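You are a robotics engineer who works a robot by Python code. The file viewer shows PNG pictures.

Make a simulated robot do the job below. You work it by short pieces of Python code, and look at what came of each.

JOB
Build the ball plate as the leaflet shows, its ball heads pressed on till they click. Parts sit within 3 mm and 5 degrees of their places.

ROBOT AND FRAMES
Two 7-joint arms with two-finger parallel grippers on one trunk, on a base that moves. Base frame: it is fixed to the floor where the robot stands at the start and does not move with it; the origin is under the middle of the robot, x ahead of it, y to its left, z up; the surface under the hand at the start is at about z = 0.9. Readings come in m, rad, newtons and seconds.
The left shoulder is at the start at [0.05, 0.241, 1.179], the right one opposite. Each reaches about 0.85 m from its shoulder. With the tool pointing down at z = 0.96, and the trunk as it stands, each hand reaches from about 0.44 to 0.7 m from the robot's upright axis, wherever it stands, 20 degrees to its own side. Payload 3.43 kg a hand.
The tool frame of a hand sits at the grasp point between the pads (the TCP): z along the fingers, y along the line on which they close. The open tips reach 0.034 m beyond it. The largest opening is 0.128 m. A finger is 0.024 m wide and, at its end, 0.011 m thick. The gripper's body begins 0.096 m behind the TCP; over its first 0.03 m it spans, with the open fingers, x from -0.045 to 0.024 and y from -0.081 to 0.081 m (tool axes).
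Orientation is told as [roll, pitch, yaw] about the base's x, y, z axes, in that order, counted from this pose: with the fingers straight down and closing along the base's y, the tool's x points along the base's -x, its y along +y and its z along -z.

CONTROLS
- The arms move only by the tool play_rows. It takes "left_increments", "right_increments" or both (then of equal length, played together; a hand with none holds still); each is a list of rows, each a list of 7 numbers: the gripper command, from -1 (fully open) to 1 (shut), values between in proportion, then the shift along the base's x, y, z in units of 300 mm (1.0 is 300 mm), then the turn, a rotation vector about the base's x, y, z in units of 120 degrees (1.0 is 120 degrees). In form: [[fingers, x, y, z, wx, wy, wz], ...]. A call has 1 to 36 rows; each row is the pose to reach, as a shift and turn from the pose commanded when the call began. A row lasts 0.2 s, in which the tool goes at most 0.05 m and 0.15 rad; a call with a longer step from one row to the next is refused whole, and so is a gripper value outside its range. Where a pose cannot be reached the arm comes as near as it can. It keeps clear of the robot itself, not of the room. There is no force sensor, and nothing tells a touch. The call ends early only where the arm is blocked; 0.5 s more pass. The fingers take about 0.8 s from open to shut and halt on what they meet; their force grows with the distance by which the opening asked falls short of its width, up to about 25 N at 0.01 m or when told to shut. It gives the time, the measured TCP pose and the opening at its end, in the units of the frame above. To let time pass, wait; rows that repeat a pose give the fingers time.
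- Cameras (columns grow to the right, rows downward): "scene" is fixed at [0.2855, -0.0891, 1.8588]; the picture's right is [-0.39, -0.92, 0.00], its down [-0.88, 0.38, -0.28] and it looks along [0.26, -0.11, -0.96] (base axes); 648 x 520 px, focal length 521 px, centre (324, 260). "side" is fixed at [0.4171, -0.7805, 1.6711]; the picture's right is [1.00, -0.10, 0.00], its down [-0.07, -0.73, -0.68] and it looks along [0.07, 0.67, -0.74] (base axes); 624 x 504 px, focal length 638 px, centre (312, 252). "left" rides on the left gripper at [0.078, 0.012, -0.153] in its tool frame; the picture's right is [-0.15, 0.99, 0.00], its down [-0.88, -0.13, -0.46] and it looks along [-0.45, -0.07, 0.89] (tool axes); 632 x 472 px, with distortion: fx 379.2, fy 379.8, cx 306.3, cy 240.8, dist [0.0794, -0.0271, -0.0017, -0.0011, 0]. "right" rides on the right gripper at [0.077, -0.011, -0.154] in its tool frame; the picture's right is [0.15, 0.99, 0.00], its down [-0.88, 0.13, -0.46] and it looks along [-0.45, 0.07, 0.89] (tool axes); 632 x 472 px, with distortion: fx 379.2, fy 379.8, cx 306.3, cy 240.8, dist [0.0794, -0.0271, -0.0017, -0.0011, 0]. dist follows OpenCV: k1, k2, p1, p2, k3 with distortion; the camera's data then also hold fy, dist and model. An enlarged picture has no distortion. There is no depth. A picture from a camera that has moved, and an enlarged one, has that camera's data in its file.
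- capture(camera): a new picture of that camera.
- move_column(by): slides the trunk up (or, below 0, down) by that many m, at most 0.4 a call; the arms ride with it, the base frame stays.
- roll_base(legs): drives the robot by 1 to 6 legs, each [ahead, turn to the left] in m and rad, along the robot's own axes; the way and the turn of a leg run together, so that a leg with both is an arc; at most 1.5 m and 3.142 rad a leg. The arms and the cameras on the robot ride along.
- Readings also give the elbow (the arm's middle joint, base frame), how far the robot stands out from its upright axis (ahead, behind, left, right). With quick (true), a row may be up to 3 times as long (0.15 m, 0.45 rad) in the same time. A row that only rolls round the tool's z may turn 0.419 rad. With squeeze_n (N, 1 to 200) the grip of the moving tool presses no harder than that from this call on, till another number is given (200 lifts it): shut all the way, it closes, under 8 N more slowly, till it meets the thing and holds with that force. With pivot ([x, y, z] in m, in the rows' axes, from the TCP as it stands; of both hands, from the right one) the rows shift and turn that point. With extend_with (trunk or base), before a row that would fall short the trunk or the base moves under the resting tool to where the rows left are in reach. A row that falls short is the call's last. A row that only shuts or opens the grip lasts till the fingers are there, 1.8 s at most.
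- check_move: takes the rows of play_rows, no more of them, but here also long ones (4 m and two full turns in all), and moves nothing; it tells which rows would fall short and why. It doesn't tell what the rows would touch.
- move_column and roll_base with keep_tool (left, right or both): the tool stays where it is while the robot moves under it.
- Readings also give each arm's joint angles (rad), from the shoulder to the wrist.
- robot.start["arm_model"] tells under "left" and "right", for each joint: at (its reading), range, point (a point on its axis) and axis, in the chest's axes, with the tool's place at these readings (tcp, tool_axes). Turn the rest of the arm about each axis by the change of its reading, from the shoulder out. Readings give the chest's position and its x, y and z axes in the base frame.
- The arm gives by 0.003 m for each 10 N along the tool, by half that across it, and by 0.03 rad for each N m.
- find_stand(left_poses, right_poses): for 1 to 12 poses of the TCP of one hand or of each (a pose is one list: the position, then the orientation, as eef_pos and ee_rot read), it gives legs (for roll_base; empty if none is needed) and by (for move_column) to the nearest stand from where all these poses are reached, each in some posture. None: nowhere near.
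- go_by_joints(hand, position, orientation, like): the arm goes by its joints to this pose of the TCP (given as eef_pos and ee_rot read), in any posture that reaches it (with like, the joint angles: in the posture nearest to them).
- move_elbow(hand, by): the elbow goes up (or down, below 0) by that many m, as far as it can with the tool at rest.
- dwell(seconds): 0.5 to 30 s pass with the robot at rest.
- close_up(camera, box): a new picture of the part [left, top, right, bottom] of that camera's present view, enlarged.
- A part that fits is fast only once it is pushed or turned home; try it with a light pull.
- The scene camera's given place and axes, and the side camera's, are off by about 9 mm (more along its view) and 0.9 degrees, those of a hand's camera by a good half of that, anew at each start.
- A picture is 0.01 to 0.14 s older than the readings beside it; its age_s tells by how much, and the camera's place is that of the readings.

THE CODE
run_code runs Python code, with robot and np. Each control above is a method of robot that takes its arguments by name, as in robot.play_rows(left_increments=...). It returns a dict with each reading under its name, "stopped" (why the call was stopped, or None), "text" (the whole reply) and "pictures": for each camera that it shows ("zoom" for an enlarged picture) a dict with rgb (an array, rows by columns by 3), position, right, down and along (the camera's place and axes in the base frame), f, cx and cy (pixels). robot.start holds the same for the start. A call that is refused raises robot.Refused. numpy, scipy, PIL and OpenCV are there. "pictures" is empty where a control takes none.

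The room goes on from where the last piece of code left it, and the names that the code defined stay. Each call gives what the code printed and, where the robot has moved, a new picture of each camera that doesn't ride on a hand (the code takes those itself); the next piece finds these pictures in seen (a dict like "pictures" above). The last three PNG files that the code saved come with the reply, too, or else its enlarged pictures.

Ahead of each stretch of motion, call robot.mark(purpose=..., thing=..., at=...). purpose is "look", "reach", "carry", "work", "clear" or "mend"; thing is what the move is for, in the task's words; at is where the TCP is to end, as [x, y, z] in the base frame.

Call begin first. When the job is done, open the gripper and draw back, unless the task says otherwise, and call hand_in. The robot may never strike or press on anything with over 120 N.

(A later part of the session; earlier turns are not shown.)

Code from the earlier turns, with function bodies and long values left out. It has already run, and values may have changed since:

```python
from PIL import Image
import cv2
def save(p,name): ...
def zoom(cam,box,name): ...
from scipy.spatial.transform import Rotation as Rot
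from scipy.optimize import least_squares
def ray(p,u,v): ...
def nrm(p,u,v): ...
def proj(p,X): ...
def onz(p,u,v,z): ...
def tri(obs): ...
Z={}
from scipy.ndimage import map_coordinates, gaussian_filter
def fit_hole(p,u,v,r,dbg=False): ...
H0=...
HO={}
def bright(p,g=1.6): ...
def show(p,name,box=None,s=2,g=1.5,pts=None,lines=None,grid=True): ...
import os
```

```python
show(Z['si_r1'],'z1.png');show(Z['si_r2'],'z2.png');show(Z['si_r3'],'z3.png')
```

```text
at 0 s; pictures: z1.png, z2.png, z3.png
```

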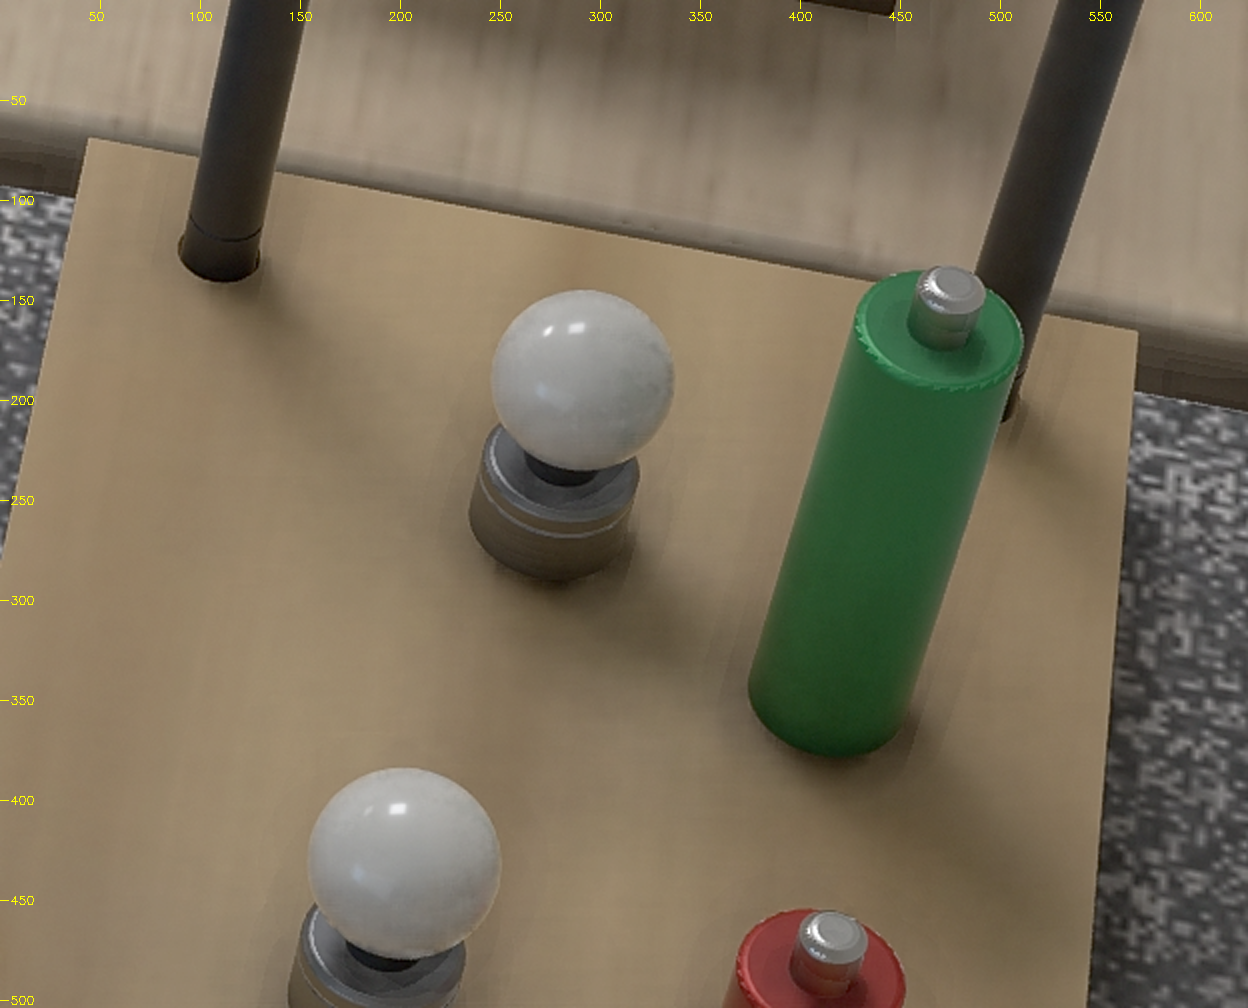

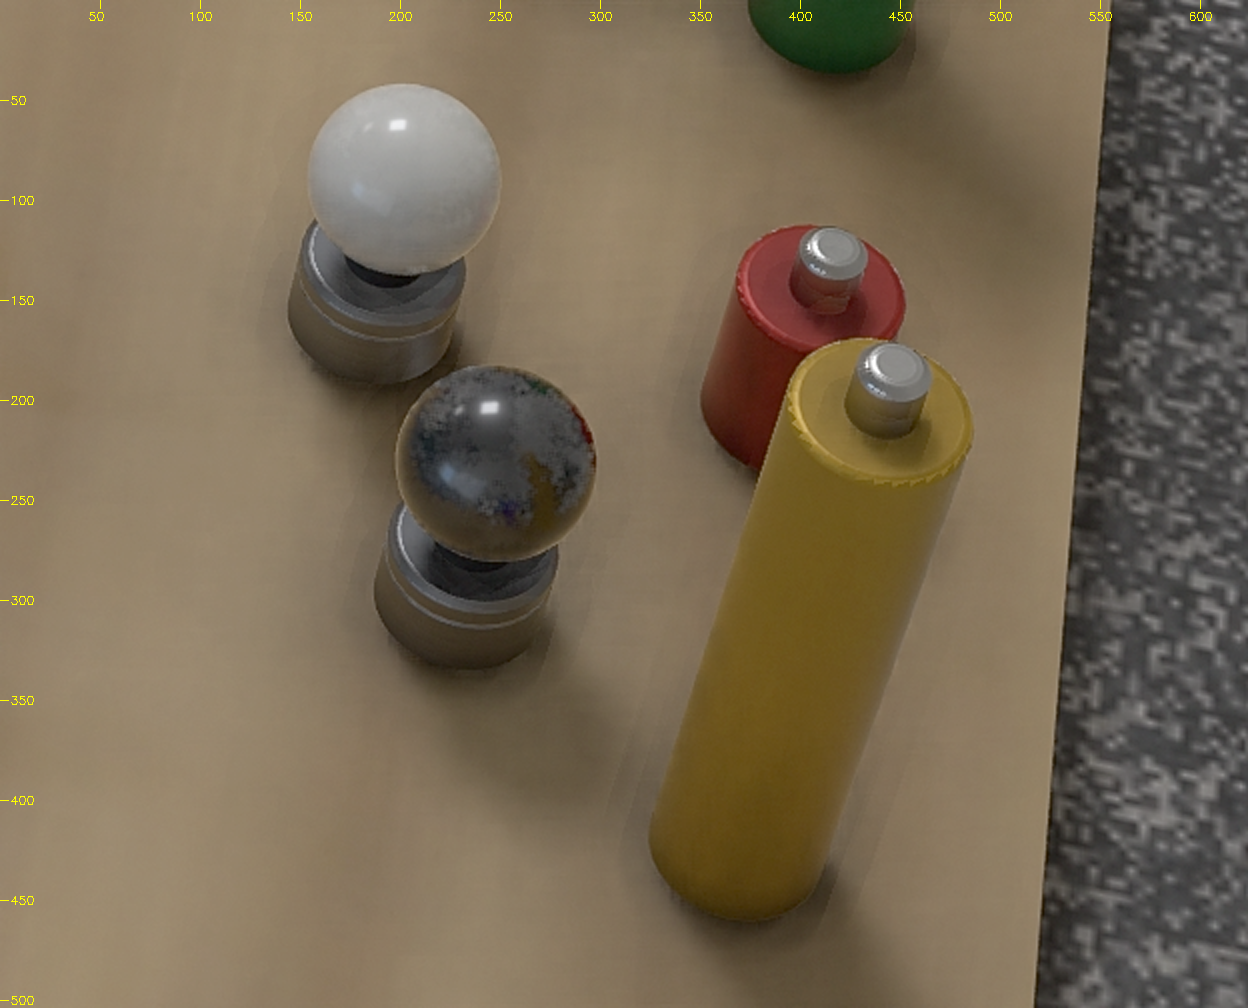

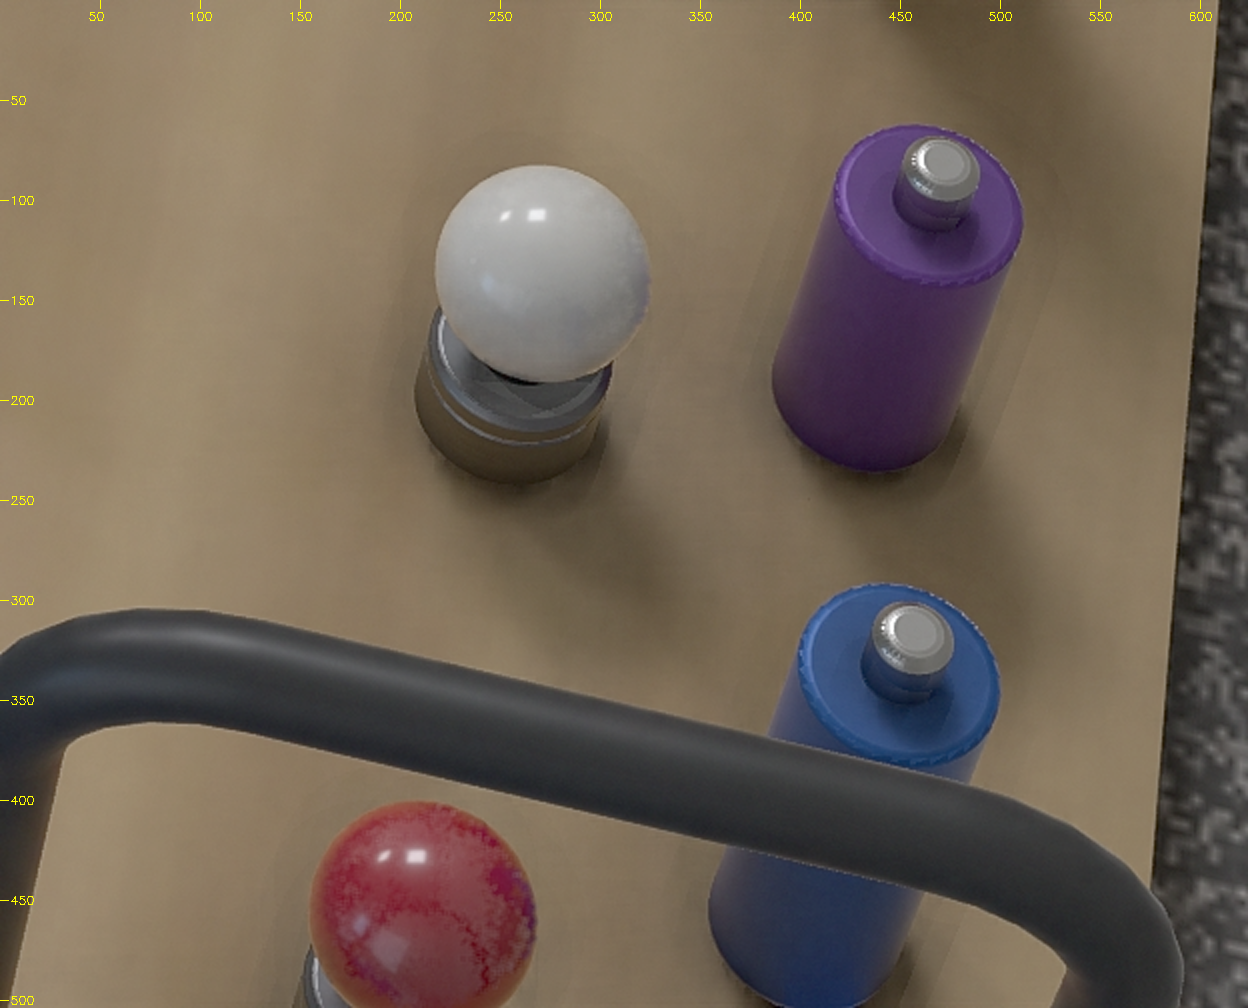

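```python
def fit_ell(p,u,v,r,w=0.25,amin=0,amax=360,circle=False):
    g=gaussian_filter(p['rgb'].astype(float),(0.6,0.6,0))
    c=np.array([u,v],float); 
    for it in range(3):
        pts=[]
        for a in np.radians(np.linspace(amin,amax,90,endpoint=False)):
            rs=np.arange((1-w)*r,(1+w)*r,0.1)
            xs=c[0]+rs*np.cos(a); ys=c[1]+rs*np.sin(a)
            if xs.min()<1 or ys.min()<1 or xs.max()>g.shape[1]-1 or ys.max()>g.shape[0]-1: continue
            pr=np.stack([map_coordinates(g[...,k],[ys-0.5,xs-0.5],order=1) for k in range(3)],1)
            gr=np.linalg.norm(np.gradient(gaussian_filter(pr,(3,0)),axis=0),axis=1)
            i=np.argmax(gr); pts.append((xs[i],ys[i]))
        pts=np.array(pts)
        # sphere: cone fit
        D=np.array([[*nrm(p,*q),1] for q in pts]); D/=np.linalg.norm(D,axis=1)[:,None]
        def f(x):
            a=np.array([*nrm(p,x[0],x[1]),1]); a/=np.linalg.norm(a)
            return (np.arccos(D@a)-x[2]/p['f'])*p['f']
        s=least_squares(f,[c[0],c[1],r],loss='cauchy',f_scale=0.3); c=s.x[:2]
    return c,s.x[2]/p['f'],np.median(np.abs(s.fun))
OBS=[]  # (pic, cam, view, name, u, v, sigma_px)
def cam_of(k): return {'sc':'scene','si':'side','l':'left','r':'right'}[k.split('_')[0]]
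for k in HO:
    for n in HO[k]: OBS.append((Z[k],cam_of(k),cam_of(k)+'0',n,*HO[k][n],0.25))
B0={'sc_r1':dict(w1=(207,319.5,36.7),w2=(478.5,342.5,36.7)),'sc_r2':dict(bk=(194,291,36.5),w3=(523.5,281.5,36.7)),'sc_r3':dict(rd=(381,336.5,36.7)),
'si_r1':dict(w1=(291.5,190,45.5),w2=(202,431.5,48)),'si_r2':dict(bk=(247.5,231.5,50)),'si_r3':dict(w3=(271,136.5,54),rd=(211.5,457.5,57)),
'r_rack':dict(rd=(106,208,17.5),w3=(212,256,17.5),bk=(343,314,16.5),w2=(403,319,16.5))}
BA={}
for k in B0:
    for n,(u,v,r) in B0[k].items():
        c,a,s=fit_ell(Z[k],u,v,r,w=0.12 if r>30 else 0.2); print(k,n,c,a*Z[k]['f'],s); BA[k,n]=a
        OBS.append((Z[k],cam_of(k),cam_of(k)+'0','B'+n,*c,0.3))
S0={'sc_r1':dict(green=(255,131.5),red=(474,188)),'sc_r2':dict(yellow=(280,84.5),purple=(482.5,144)),'sc_r3':dict(blue=(308.5,170.5)),
'si_r1':dict(green=(475.5,141.5),red=(417,464.5)),'si_r2':dict(yellow=(447.5,181.5)),'si_r3':dict(purple=(471,80),blue=(457,314))}
for k in S0:
    for n,(u,v) in S0[k].items(): OBS.append((Z[k],cam_of(k),cam_of(k)+'0','S'+n,u,v,0.6))
def Rof(p):
    R=np.stack([p['right'],p['down'],p['along']],1); U,_,Vt=np.linalg.svd(R); return U@Vt
def corr(p,d,dv=None):
    R=Rof(p); t=p['position']+R@d[:3]; R=R@Rot.from_rotvec(d[3:]).as_matrix()
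    if dv is not None:
        t=t+dv[:3]; R=Rot.from_rotvec(dv[3:]).as_matrix()@R
    q=dict(p); q['position']=t; q['right'],q['down'],q['along']=R.T; return q
CAMS=['scene','side','left','right']
def bundle(OBS,extra=None,verbose=True):
    names=sorted({o[3] for o in OBS}); views=sorted({o[2] for o in OBS if o[1] in('left','right')})
    X0=np.array([tri([(o[0],o[4],o[5]) for o in OBS if o[3]==n])[0] if sum(o[3]==n for o in OBS)>1 else onz(*[(o[0],o[4],o[5]) for o in OBS if o[3]==n][0],0.93) for n in names])
    ni={n:i for i,n in enumerate(names)}
    def unpack(x):
        C={c:x[6*i:6*i+6] for i,c in enumerate(CAMS)}
        V={v:x[24+6*i:30+6*i] for i,v in enumerate(views)}
        P=x[24+6*len(views):].reshape(-1,3); return C,V,{n:P[i] for n,i in ni.items()}
    def f(x):
        C,V,P=unpack(x); r=[]; cache={}
        for p,c,v,n,u,w,s in OBS:
            if id(p) not in cache: cache[id(p)]=corr(p,C[c],V.get(v))
            r+=list((proj(cache[id(p)],P[n])-[u,w])/s)
        for c in CAMS:
            k=1 if c in('scene','side') else 0.55
            r+=list(C[c][:3]/(np.array([.005,.005,.008])*k))+list(C[c][3:]/(0.009*k))
        for v in views: r+=list(V[v][:3]/0.0004)+list(V[v][3:]/0.0012)
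        hz=[P[n][2] for n in names if n[0] in 'hc']; r+=list((np.array(hz)-np.mean(hz))/0.0001)
        bz=[P[n][2] for n in names if n[0]=='B']; r+=list((np.array(bz)-np.mean(bz))/0.0001)
        if extra: r+=list(extra(C,V,P))
        return np.array(r)
    s=least_squares(f,np.r_[np.zeros(24+6*len(views)),X0.ravel()],x_scale=1e-3,loss='soft_l1',f_scale=2.5)
    C,V,P=unpack(s.x); cov=np.linalg.inv(s.jac.T@s.jac); sC,sV,sP=unpack(np.sqrt(np.diag(cov)))
    if verbose:
        print('cost',s.cost,len(s.fun))
        for c in CAMS: print(c,C[c],sC[c])
        for v in views: print(v,V[v])
        for n in names: print(n,P[n],sP[n])
        rr=s.fun[:2*len(OBS)].reshape(-1,2)
        for o,q in zip(OBS,rr):
            if np.abs(q).max()>3: print('res',o[2],o[3],q*o[6])
    return C,V,P
C,V,P=bundle(OBS)
for (k,n),a in BA.items(): print(k,n,np.sin(a)*np.linalg.norm(P['B'+n]-corr(Z[k],C[cam_of(k)])['position']))
```

```text
sc_r1 w1 [207.3178 319.6503] 36.10280393964211 0.11542382539414292
sc_r1 w2 [478.6362 342.8599] 36.43742229722115 0.12435084707554678
sc_r2 bk [194.3677 291.5103] 35.87662379740005 0.27951828384790156
sc_r2 w3 [523.8273 281.9359] 35.85379629552318 0.11634175453124421
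sc_r3 rd [381.2079 337.1303] 35.22722903414414 0.28876620413148124
si_r1 w1 [291.2101 190.1023] 43.824271238709436 0.16883487407746803
si_r1 w2 [202.0522 431.7019] 46.553581920671505 0.16386058663903272
si_r2 bk [247.4576 231.7567] 47.61550738012784 0.2673518017124993
si_r3 w3 [271.4099 136.8083] 51.05672856378657 0.12470697994987667
si_r3 rd [211.5027 458.5557] 52.7451993638137 0.17675414645475143
r_rack rd [106.18   207.7697] 16.609692550659027 0.2584720408532862
r_rack w3 [212.0924 255.7661] 16.548711230078414 0.10052762176543414
r_rack bk [343.3268 313.1722] 15.110012798698001 0.3288830402137095
r_rack w2 [402.9989 318.8514] 15.199379711076253 0.12382649730006959
cost 18.24367831609245 166
scene [ 0.002   0.0007  0.0048  0.0102 -0.0009  0.0003] [0.0026 0.0029 0.0046 0.0026 0.0022 0.0029]
side [ 0.0038  0.003  -0.0086 -0.     -0.0031 -0.0081] [0.003  0.003  0.0052 0.0009 0.0025 0.0025]
left [-0.0005  0.0044 -0.0057 -0.0046  0.0022  0.0047] [0.0023 0.0024 0.003  0.0023 0.0025 0.0029]
right [ 0.0036 -0.0042  0.004   0.0073  0.0008 -0.0023] [0.0023 0.0023 0.003  0.0024 0.0023 0.0029]
left0 [ 0.     -0.      0.0001  0.0002 -0.0003 -0.0002]
right0 [-0.0001  0.0001 -0.0001 -0.0001  0.0004  0.0001]
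Bbk [ 0.6665 -0.2697  0.9445] [0.0037 0.0023 0.0046]
Brd [ 0.5993 -0.4403  0.9445] [0.0033 0.0028 0.0046]
Bw1 [ 0.7065 -0.1507  0.9445] [0.004  0.0024 0.0046]
Bw2 [ 0.6655 -0.2267  0.9445] [0.0037 0.0023 0.0046]
Bw3 [ 0.6285 -0.3673  0.9445] [0.0035 0.0025 0.0046]
Sblue [ 0.6463 -0.431   0.9802] [0.0036 0.0028 0.0044]
Sgreen [ 0.7351 -0.1833  0.9954] [0.0041 0.0024 0.0043]
Spurple [ 0.6685 -0.3691  0.9651] [0.0037 0.0026 0.0044]
Sred [ 0.713  -0.2452  0.9499] [0.004  0.0024 0.0045]
Syellow [ 0.6908 -0.3072  1.0107] [0.0038 0.0024 0.0042]
cFL [ 0.4972 -0.1823  0.9121] [0.0028 0.0021 0.0048]
cFR [ 0.4332 -0.3639  0.9121] [0.0026 0.0023 0.0048]
cNL [ 0.4016 -0.1486  0.9121] [0.0025 0.0021 0.0048]
cNR [ 0.3377 -0.3302  0.9121] [0.0024 0.0022 0.0048]
hC [ 0.4174 -0.2562  0.9121] [0.0025 0.002  0.0048]
hFL [ 0.4708 -0.2267  0.9121] [0.0027 0.0021 0.0048]
hFR [ 0.4405 -0.3128  0.9121] [0.0026 0.0022 0.0048]
hNL [ 0.3943 -0.1998  0.9121] [0.0025 0.002  0.0048]
hNR [ 0.364  -0.2858  0.9121] [0.0024 0.0021 0.0048]
sc_r1 w1 0.011592305541223417
sc_r1 w2 0.011595129770861476
sc_r2 bk 0.011498318080578765
sc_r2 w3 0.011586496273384433
sc_r3 rd 0.011530936098491217
si_r1 w1 0.011577399642407
si_r1 w2 0.011599948274429277
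si_r2 bk 0.01156103164342668
si_r3 w3 0.011587365558122415
si_r3 rd 0.01142284935533804
r_rack rd 0.011327788147518576
r_rack w3 0.011595341254384873
r_rack bk 0.011265199751280361
r_rack w2 0.011500021987289761
at 0 s; pictures: none, as the robot has not moved
```

```python
def cz(k): return corr(Z[k],C[cam_of(k)],V.get(cam_of(k)+'0'))
Z['sc_full']=robot.start['pictures']['scene']; Z['si_full']=robot.start['pictures']['side']
Z['si_h1']=zoom('side',[410,178,524,270],'a.png')
Z['sc_h1']=zoom('scene',[215,138,335,244],'a.png')
Z['sc_h2']=zoom('scene',[375,128,495,234],'a.png')
os.remove('a.png')
show(Z['si_h1'],'z1.png');show(Z['si_r4'],'z2.png')
Image.fromarray(np.hstack([show(Z['sc_h1'],None,[0,0,320,520]),show(Z['sc_h2'],None,[200,0,520,520])])).save('z3.png')
```

```text
at 0 s; pictures: z1.png, z2.png, z3.png
```

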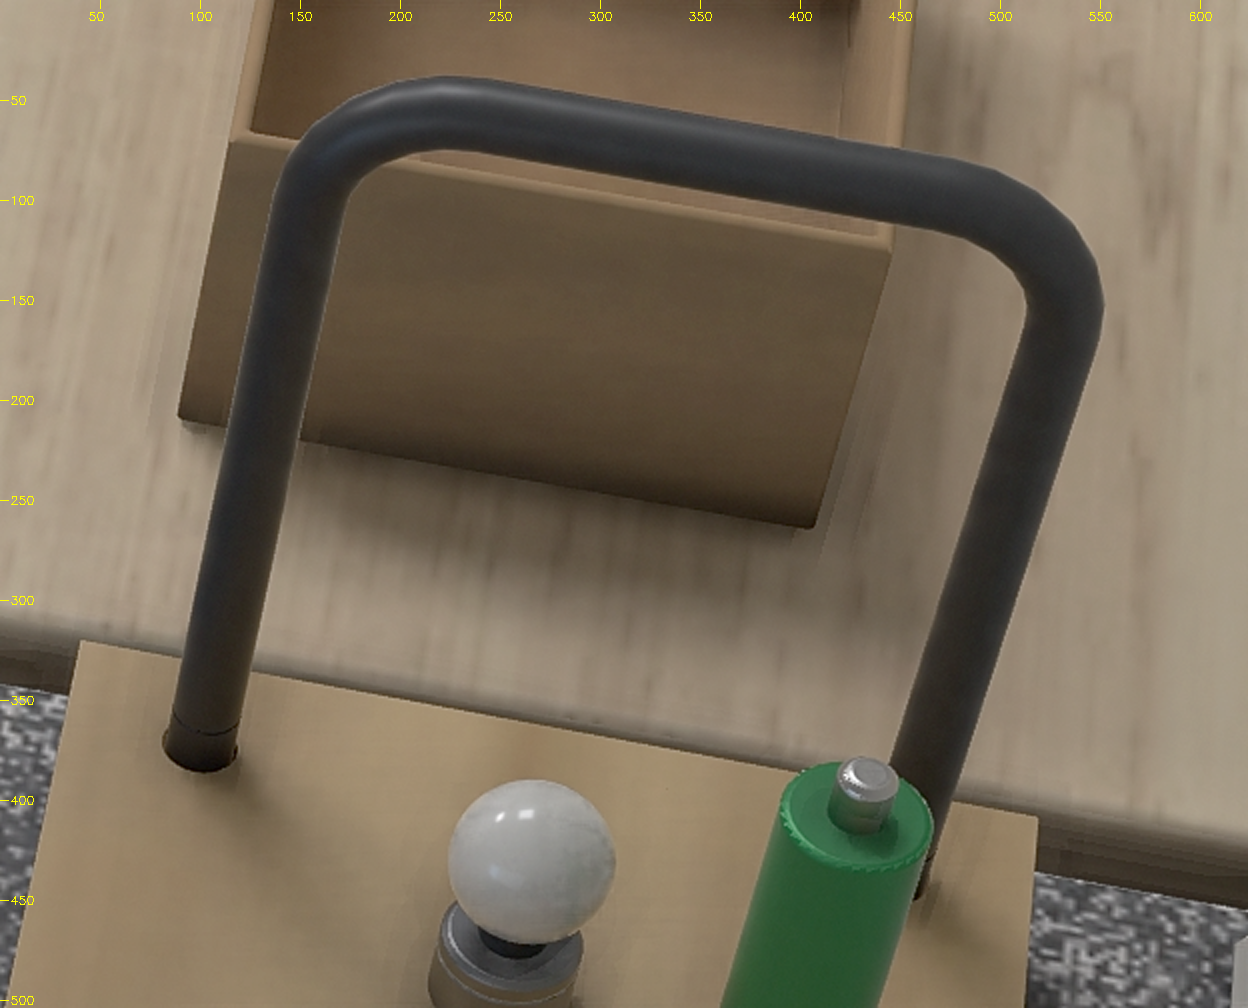

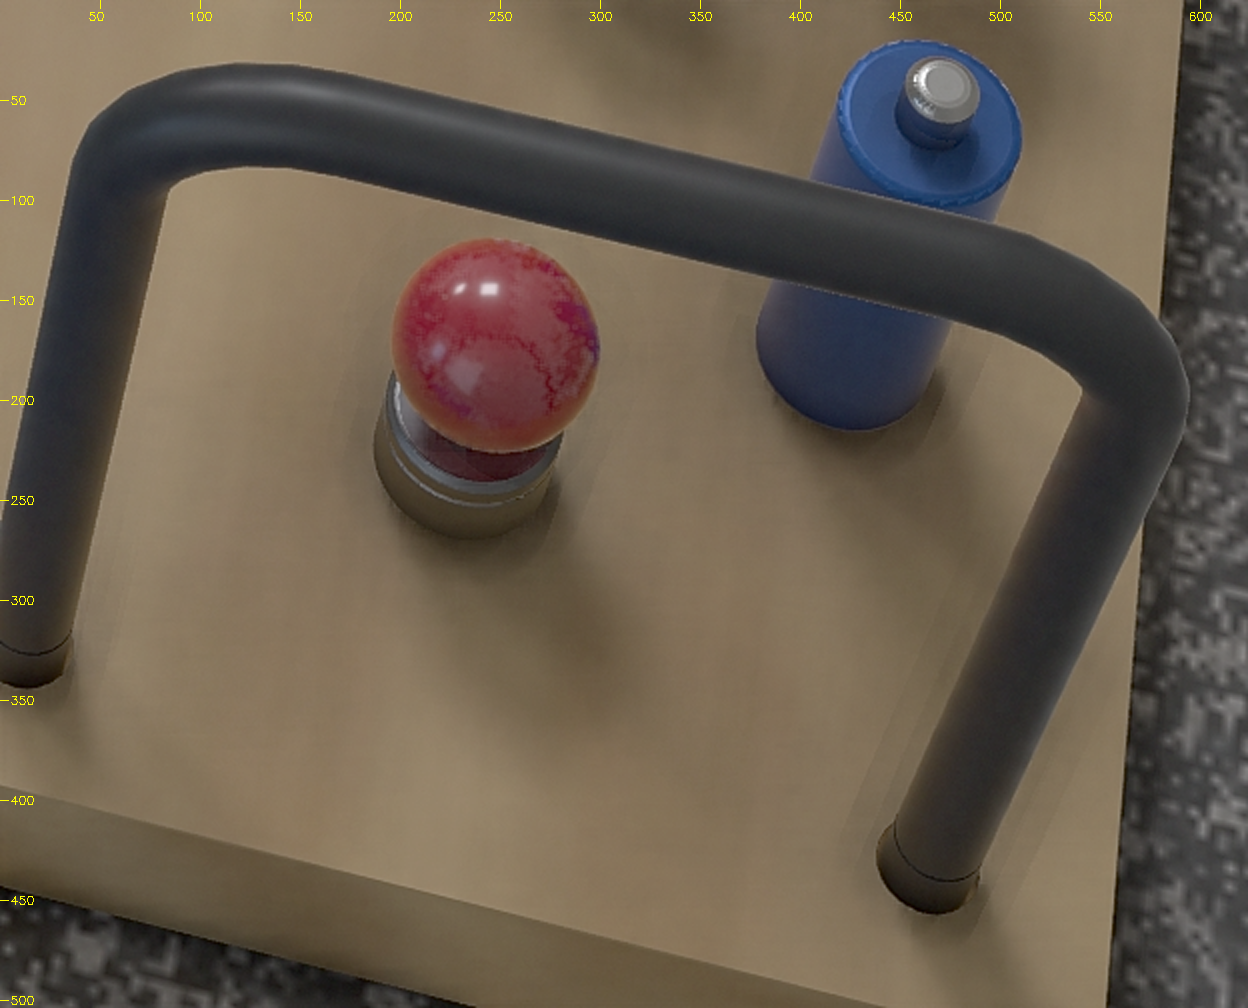

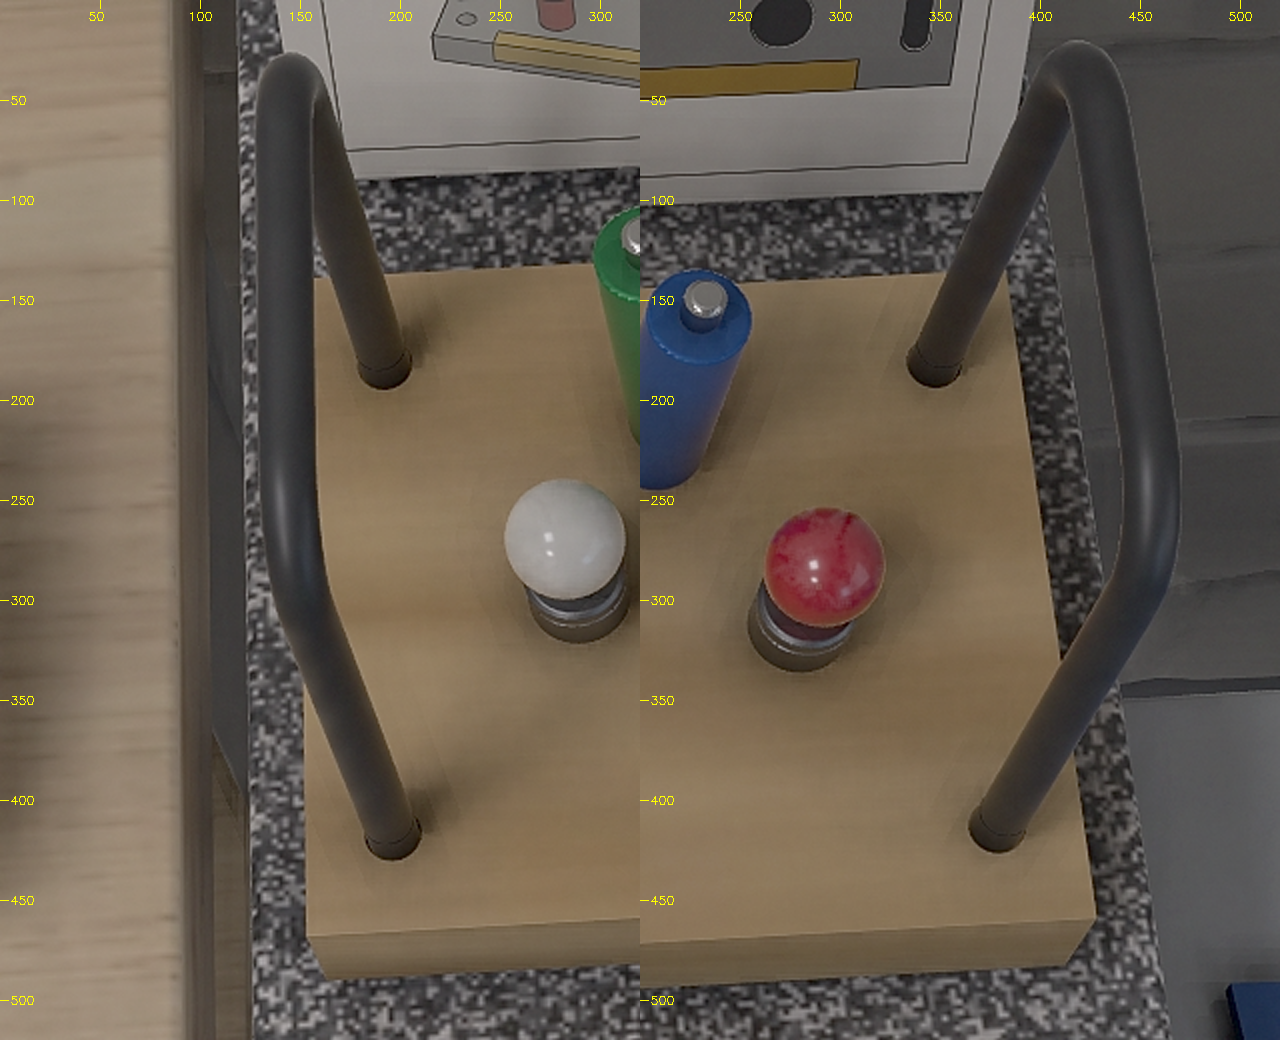

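```python
def projs(p,X):
    d=np.asarray(X)-p['position']; z=d@p['along']
    return np.stack([p['cx']+p['f']*(d@p['right'])/z,p['cy']+p.get('fy',p['f'])*(d@p['down'])/z],-1)
def unit(v): v=np.asarray(v,float); return v/np.linalg.norm(v,axis=-1,keepdims=True)
def tube(p,A,B,r,n=20,sides=(1,-1)):
    A=np.array(A,float);B=np.array(B,float);t=unit(B-A); w=p['position']-A; w=w-(w@t)*t; d=np.linalg.norm(w); w/=d; s=np.cross(t,w)
    c=r/d; return [np.linspace(A,B,n)+r*(c*w+sg*np.sqrt(1-c*c)*s) for sg in sides]
def arc(p,c,r,a0=-180,a1=180,ax=(0,0,1),n=30):
    # angle 0 faces the camera
    c=np.array(c,float);t=unit(ax); w=p['position']-c; w=unit(w-(w@t)*t); s=np.cross(t,w)
    a=np.radians(np.linspace(a0,a1,n)); return [c+r*(np.outer(np.cos(a),w)+np.outer(np.sin(a),s))]
def sph(p,c,r,a0=-180,a1=180,n=40):
    c=np.array(c,float); w=p['position']-c; d=np.linalg.norm(w); w/=d
    up=np.array([0,0,1.]); up=unit(up-(up@w)*w); s=np.cross(w,up); k=r/d
    a=np.radians(np.linspace(a0,a1,n)); return [c+r*(k*w+np.sqrt(1-k*k)*(np.outer(np.cos(a),up)+np.outer(np.sin(a),s)))]
_G={}
def smooth(p):
    k=id(p['rgb'])
    if k not in _G: _G[k]=(p['rgb'],gaussian_filter(np.sqrt(p['rgb'].astype(float))*16,(0.7,0.7,0)))
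    return _G[k][1]
def find_edges(p,curves,w,mask=None):
    g=smooth(p); out=[]
    Q=np.concatenate([projs(p,c) for c in curves]); T=np.concatenate([unit(np.gradient(projs(p,c),axis=0)) for c in curves])
    N=np.stack([-T[:,1],T[:,0]],1); s=np.arange(-w-1,w+1.01,0.1)
    pr=0
    for k in (-1,0,1):
        xy=Q[:,None]+s[None,:,None]*N[:,None]+k*T[:,None]
        pr=pr+np.stack([map_coordinates(g[...,c],[xy[...,1]-.5,xy[...,0]-.5],order=1,mode='nearest') for c in range(3)],-1)/3
    gr=np.linalg.norm(np.gradient(gaussian_filter(pr,(0,3,0)),axis=1),axis=2)[:,10:-10]*10
    i=gr.argmax(1); E=Q+s[10:-10][i][:,None]*N; m=gr.max(1)
    ok=(m>1.5)&(i>0)&(i<gr.shape[1]-1)&(E[:,0]>2)&(E[:,1]>2)&(E[:,0]<g.shape[1]-2)&(E[:,1]<g.shape[0]-2)
    if mask is not None: ok&=mask(p,E)
    return E,N,ok
def fit_model(pics,model,x0,ws=(6,3,2),prior=None,mask=None,camf=None):
    x=np.array(x0,float)
    cf=camf or (lambda p,x:p)
    for w in ws:
        ed=[find_edges(cf(p,x),model(cf(p,x),x),w,mask) for p in pics]
        def f(x):
            r=[]
            for p,(E,N,ok) in zip(pics,ed):
                q=cf(p,x); Q=np.concatenate([projs(q,c) for c in model(q,x)]); r.append(((Q-E)*N).sum(1)[ok])
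            if prior is not None: r.append(np.array(prior(x)))
            return np.concatenate(r)
        s=least_squares(f,x,loss='cauchy',f_scale=max(0.4,w/6),x_scale=1e-3); x=s.x
    try: sd=np.sqrt(np.diag(np.linalg.inv(s.jac.T@s.jac)))*0.5
    except Exception: sd=None
    return x,dict(med=float(np.median(np.abs(s.fun))),inl=float(np.mean(np.abs(s.fun)<1)),n=len(s.fun),sd=sd)
def over(p,curves,name=None,box=None,s=2,pad=25,g=1.5):
    L=[projs(p,c) for c in curves]
    if box is None:
        A=np.concatenate(L); box=[*(A.min(0)-pad),*(A.max(0)+pad)]
    return show(p,name,box,s,g,lines=L)
def sheet(ims,name):
    h=max(i.shape[0] for i in ims); Image.fromarray(np.hstack([np.pad(i,((0,h-i.shape[0]),(0,4),(0,0))) for i in ims])).save(name)
# rack corners
rc=dict(NL=tri([(cz('sc_h1'),153,468),(cz('si_h1'),40,320)]),FL=(onz(cz('si_h1'),519,408.5,0.912),),FR=(onz(cz('sc_h2'),383,136,0.912),),NR=(onz(cz('sc_h2'),428,458.5,0.912),))
print(rc)
print('hoop holes',tri([(cz('sc_h1'),196.5,417),(cz('si_h1'),100,374)]),tri([(cz('sc_h2'),347.5,181),(cz('si_r4'),464,433)]))
print(onz(cz('sc_h1'),192,182,0.912),onz(cz('sc_h2'),378,413,0.912))
for nm,uv in dict(tabNR=(484,376),tabNL=(266,389),tabFR=(462,160),leafBL=(243,155),leafBR=(446,148),tabL=(235,300)).items(): print(nm,onz(cz('sc_full'),*uv,0.897))
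for nm,uv in dict(leafBL=(523,262),tabNR=(150,443),tabNL=(253,212)).items(): print(nm,onz(cz('si_full'),*uv,0.897))
print('leaflet "1" corner / "4"',tri([(cz('sc_full'),238.5,95),(cz('si_full'),582,232)]))
print('leaflet FROM',tri([(cz('sc_full'),384,88),(cz('si_full'),592,388)]))
```

```text
{'NL': (array([ 0.6608, -0.0757,  0.9161]), [np.float64(7.10509993409364e-05), np.float64(7.1050999341002e-05)]), 'FL': (array([ 0.7964, -0.12  ,  0.912 ]),), 'FR': (array([ 0.6553, -0.5165,  0.912 ]),), 'NR': (array([ 0.5219, -0.4685,  0.912 ]),)}
hoop holes (array([ 0.6743, -0.0988,  0.9156]), [np.float64(4.929765299886259e-05), np.float64(4.929765299899928e-05)]) (array([ 0.6409, -0.492 ,  0.9164]), [np.float64(0.00013433283007766521), np.float64(0.0001343328300773607)])
[ 0.7719 -0.133   0.912 ] [ 0.5469 -0.4591  0.912 ]
tabNR [ 0.2414 -0.384   0.897 ]
tabNL [ 0.3735 -0.0152  0.897 ]
tabFR [ 0.6406 -0.5469  0.897 ]
leafBL [ 0.8261 -0.14    0.897 ]
leafBR [ 0.6778 -0.5294  0.897 ]
tabL [ 0.5477 -0.0203  0.897 ]
leafBL [ 0.8273 -0.1298  0.897 ]
tabNR [ 0.2466 -0.395   0.897 ]
tabNL [0.3911 0.0256 0.897 ]
leaflet "1" corner / "4" (array([ 0.8798, -0.1704,  1.007 ]), [np.float64(0.004453930704651605), np.float64(0.004453930704651545)])
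leaflet FROM (array([ 0.7887, -0.4274,  1.0102]), [np.float64(0.001098653704975694), np.float64(0.0010986537049753776)])
at 0 s; pictures: none, as the robot has not moved
```

```python
def m_post(p,x):  # x,y,zb,zt,r
    return tube(p,(x[0],x[1],x[2]+.002),(x[0],x[1],x[3]-.002),x[4])+arc(p,(x[0],x[1],x[2]),x[4],-80,80)+arc(p,(x[0],x[1],x[3]),x[4],100,150,n=10)+arc(p,(x[0],x[1],x[3]),x[4],210,260,n=10)
PP={'green':['sc_r1','si_r1'],'red':['sc_r1','si_r2'],'yellow':['sc_r2','si_r2'],'purple':['sc_r2','si_r3'],'blue':['sc_r3','si_r4']}
ims=[];POST={}
for n,ks in PP.items():
    S=P['S'+n]; x,i=fit_model([cz(k) for k in ks],m_post,[S[0],S[1],0.916,S[2]-0.008,0.0102],ws=(4,3,2)); POST[n]=x
    print(n,x,'h',x[3]-x[2],'stud',S[2]-x[3],S[:2]-x[:2],i)
    ims.append(over(cz(ks[1]),m_post(cz(ks[1]),x),s=1.5,pad=10))
sheet(ims,'z1.png')
def m_hoop(p,x): # cx,cy,yaw,half,ztop,r,z0
    a=np.array([np.cos(x[2]),np.sin(x[2]),0]); c=np.array([x[0],x[1],0.]); ez=np.array([0,0,1.]); out=[]
    for sg in (1,-1): out+=tube(p,c+sg*x[3]*a+ez*(0.925),c+sg*x[3]*a+ez*(x[4]-0.022),x[5])
    out+=tube(p,c-(x[3]-0.02)*a+ez*x[4],c+(x[3]-0.02)*a+ez*x[4],x[5]); return out
HOOP={};ims=[]
for n,ks,c in (('L',['sc_h1','si_h1'],(0.722,-0.116)),('R',['sc_h2','si_r4'],(0.593,-0.475))):
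    x,i=fit_model([cz(k) for k in ks],m_hoop,[*c,-0.34,0.0507,1.025,0.005],ws=(25,12,6,3,2)); HOOP[n]=x; print(n,x,i)
    ims+=[over(cz(k),m_hoop(cz(k),x),s=1) for k in ks]
sheet(ims,'z2.png')
def m_sock(p,x): # x,y,zb,r,zt
    return tube(p,(x[0],x[1],x[2]+.001),(x[0],x[1],x[2]+.009),x[3],n=8)+arc(p,(x[0],x[1],x[2]),x[3],-80,80)
ims=[]
for n,ks in {'w1':['sc_r1','si_r1'],'w2':['sc_r1','si_r2'],'bk':['sc_r2','si_r2'],'w3':['sc_r2','si_r3'],'rd':['sc_r3','si_r4']}.items():
    S=P['B'+n]; x,i=fit_model([cz(k) for k in ks],m_sock,[S[0],S[1],0.916,0.0102],ws=(4,3,2)); print(n,x,S-x[:3],i)
    q=cz(ks[1]); ims.append(over(q,m_sock(q,x)+sph(q,S,0.0116)+arc(q,x[:3]+[0,0,0.012],x[3],-80,80),s=2.2,pad=10))
sheet(ims,'z3.png')
for n in ('hC','cNR'):
    q=cz('sc_plate'); x,i=fit_model([q,cz('si_plate')],lambda p,x:arc(p,x[:3],x[3]),[*P[n],0.006],ws=(4,2)); print(n,x,i)
```

```text
green [ 0.7354 -0.1832  0.9166  0.9867  0.01  ] h 0.07001602773718119 stud 0.008743200020063346 [-0.0003 -0.0001] {'med': 0.2021753164651014, 'inl': 0.9217877094972067, 'n': 179, 'sd': array([0.    , 0.    , 0.0001, 0.0001, 0.    ])}
red [ 0.7131 -0.2452  0.9167  0.9408  0.01  ] h 0.024096328713655857 stud 0.0090875312072205 [-0.0001  0.    ] {'med': 0.197325411363486, 'inl': 0.9419354838709677, 'n': 155, 'sd': array([0.    , 0.    , 0.0001, 0.0001, 0.    ])}
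yellow [ 0.6908 -0.3073  0.917   1.002   0.01  ] h 0.08502394877116815 stud 0.008746232640724383 [-0.0001  0.0001] {'med': 0.2637065351239156, 'inl': 0.898876404494382, 'n': 178, 'sd': array([0.    , 0.    , 0.0001, 0.0001, 0.    ])}
purple [ 0.6686 -0.3693  0.9169  0.9561  0.01  ] h 0.03914633461015027 stud 0.009065592625395968 [-0.0001  0.0001] {'med': 0.19081220086334078, 'inl': 0.994413407821229, 'n': 179, 'sd': array([0.    , 0.    , 0.0001, 0.0001, 0.    ])}
blue [ 0.6464 -0.4313  0.917   0.971   0.0101] h 0.0540068710450442 stud 0.009196902802207418 [-0.      0.0003] {'med': 0.17836253656371825, 'inl': 0.963855421686747, 'n': 166, 'sd': array([0.    , 0.    , 0.0001, 0.0001, 0.    ])}
L [ 0.7219 -0.1158 -0.3436  0.0507  1.0328  0.0049] {'med': 0.1508277345761284, 'inl': 0.9195979899497487, 'n': 199, 'sd': array([0.    , 0.    , 0.0006, 0.    , 0.0001, 0.    ])}
R [ 0.5932 -0.4746 -0.343   0.0507  1.0251  0.005 ] {'med': 0.24471298981513137, 'inl': 0.8815165876777251, 'n': 211, 'sd': array([0.    , 0.    , 0.0008, 0.    , 0.0001, 0.    ])}
w1 [ 0.7066 -0.1507  0.9167  0.0101] [-0.0001  0.      0.0278] {'med': 0.10931459522413267, 'inl': 0.9775280898876404, 'n': 89, 'sd': array([0.    , 0.    , 0.0001, 0.    ])}
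w2 [ 0.6655 -0.2268  0.9167  0.0101] [-0.      0.0001  0.0277] {'med': 0.11040002742833309, 'inl': 0.9647058823529412, 'n': 85, 'sd': array([0.    , 0.    , 0.0001, 0.    ])}
bk [ 0.6667 -0.2697  0.9167  0.0101] [-0.0002  0.      0.0278] {'med': 0.12244347532758912, 'inl': 0.9302325581395349, 'n': 86, 'sd': array([0.    , 0.    , 0.0001, 0.    ])}
w3 [ 0.6285 -0.3673  0.9167  0.0101] [-0.      0.      0.0278] {'med': 0.16357097992260544, 'inl': 0.9545454545454546, 'n': 88, 'sd': array([0.    , 0.    , 0.0001, 0.    ])}
rd [ 0.5994 -0.4404  0.9165  0.01  ] [-0.0001  0.0001  0.028 ] {'med': 0.191956365289772, 'inl': 0.9080459770114943, 'n': 87, 'sd': array([0.    , 0.    , 0.0001, 0.    ])}
hC [ 0.4174 -0.2563  0.9122  0.0063] {'med': 0.09660768463673997, 'inl': 1.0, 'n': 60, 'sd': array([0.0001, 0.0001, 0.0001, 0.    ])}
cNR [ 0.3376 -0.3302  0.9121  0.0054] {'med': 0.09806309717823655, 'inl': 1.0, 'n': 60, 'sd': array([0.    , 0.    , 0.0001, 0.    ])}
at 0 s; pictures: z1.png, z2.png, z3.png
```

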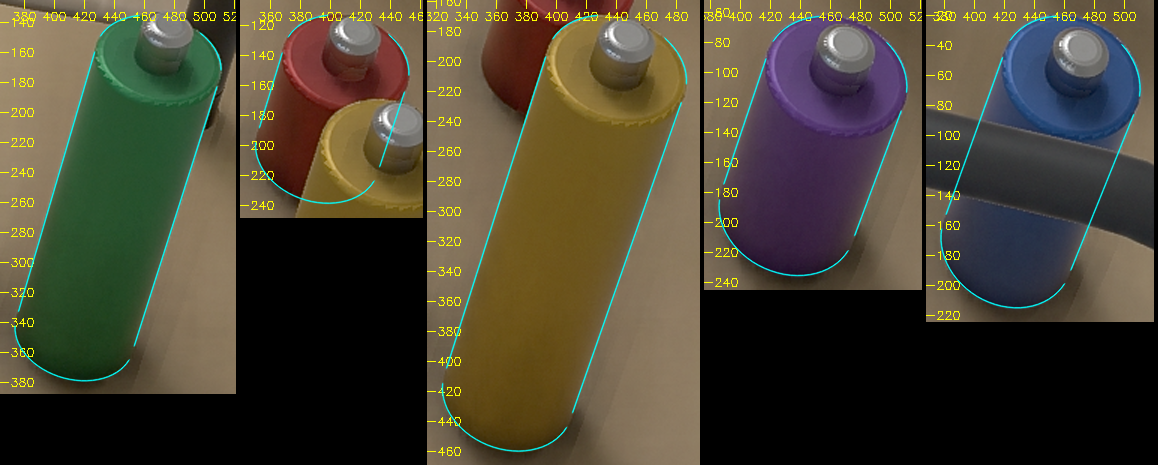

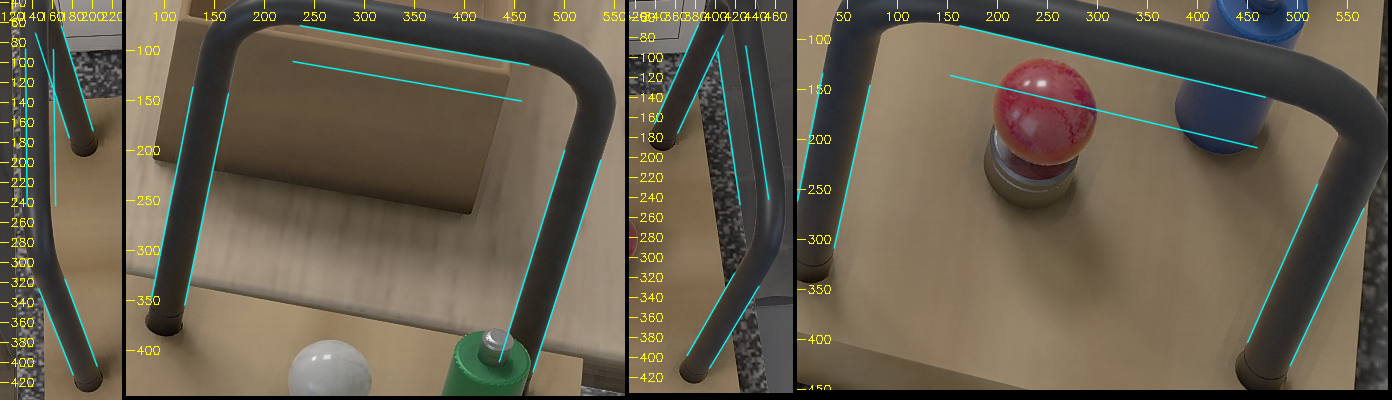

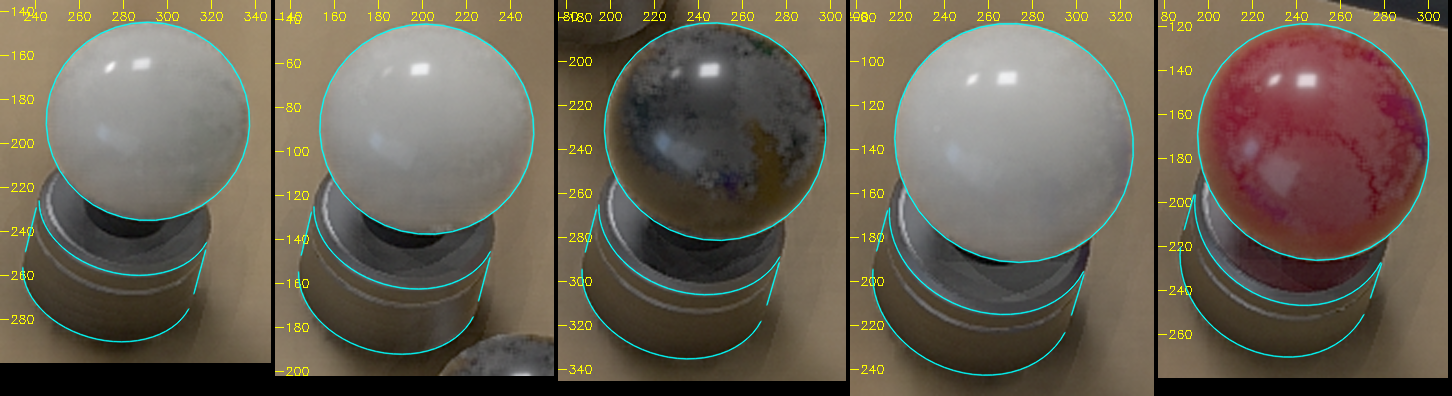

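```python
for n,ks,c in (('L',['sc_h1','si_h1'],(0.722,-0.116)),('R',['sc_h2','si_r4'],(0.593,-0.475))):
    x,i=fit_model([cz(k) for k in ks],m_hoop,[*HOOP[n][:4],1.046,0.005],ws=(15,8,4,3,2)); HOOP[n]=x; print(n,x,i)
yaw=-0.343
A2=np.array([[np.cos(yaw),np.sin(yaw)],[-np.sin(yaw),np.cos(yaw)]])
for n in P: print(n,(A2@(P[n][:2]-P['hC'][:2]))*1000)
for n in HOOP: print(n,(A2@(HOOP[n][:2]-P['hC'][:2]))*1000)
Z['si_f']=zoom('side',[110,150,290,370],'a.png'); show(Z['si_f'],'z1.png')
Z['sc_fR']=zoom('scene',[425,235,533,322],'a.png'); show(Z['sc_fR'],'z2.png',g=2)
Z['sc_fL']=zoom('scene',[245,295,353,382],'a.png'); show(Z['sc_fL'],'z3.png',g=2)
os.remove('a.png')
```

```text
L [ 0.7218 -0.1159 -0.3443  0.0507  1.0459  0.0049] {'med': 0.18049811048257047, 'inl': 0.9067796610169492, 'n': 236, 'sd': array([0.    , 0.    , 0.0006, 0.    , 0.    , 0.    ])}
R [ 0.5932 -0.4746 -0.3433  0.0507  1.0457  0.005 ] {'med': 0.25809032027618106, 'inl': 0.8701298701298701, 'n': 231, 'sd': array([0.    , 0.    , 0.0008, 0.    , 0.0001, 0.    ])}
Bbk [239.0933  71.1357]
Brd [ 233.2078 -112.1798]
Bw1 [236.7534 196.6053]
Bw2 [223.743  111.2713]
Bw3 [236.1119 -33.5791]
Sblue [274.3548 -87.5939]
Sgreen [274.6912 175.5371]
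Spurple [274.4461 -21.8737]
Sred [274.6681 109.8572]
Syellow [274.5569  43.9392]
cFL [50.2503 96.4986]
cFR [ 51.1241 -96.0937]
cNL [-51.1227  96.059 ]
cNR [-50.2225 -96.4876]
hC [0. 0.]
hFL [40.3327 45.7618]
hFR [ 40.7616 -45.4466]
hNL [-40.7535  45.4347]
hNR [-40.3281 -45.7731]
L [239.4909 234.5852]
R [ 239.0035 -146.4974]
at 0 s; pictures: z1.png, z2.png, z3.png
```

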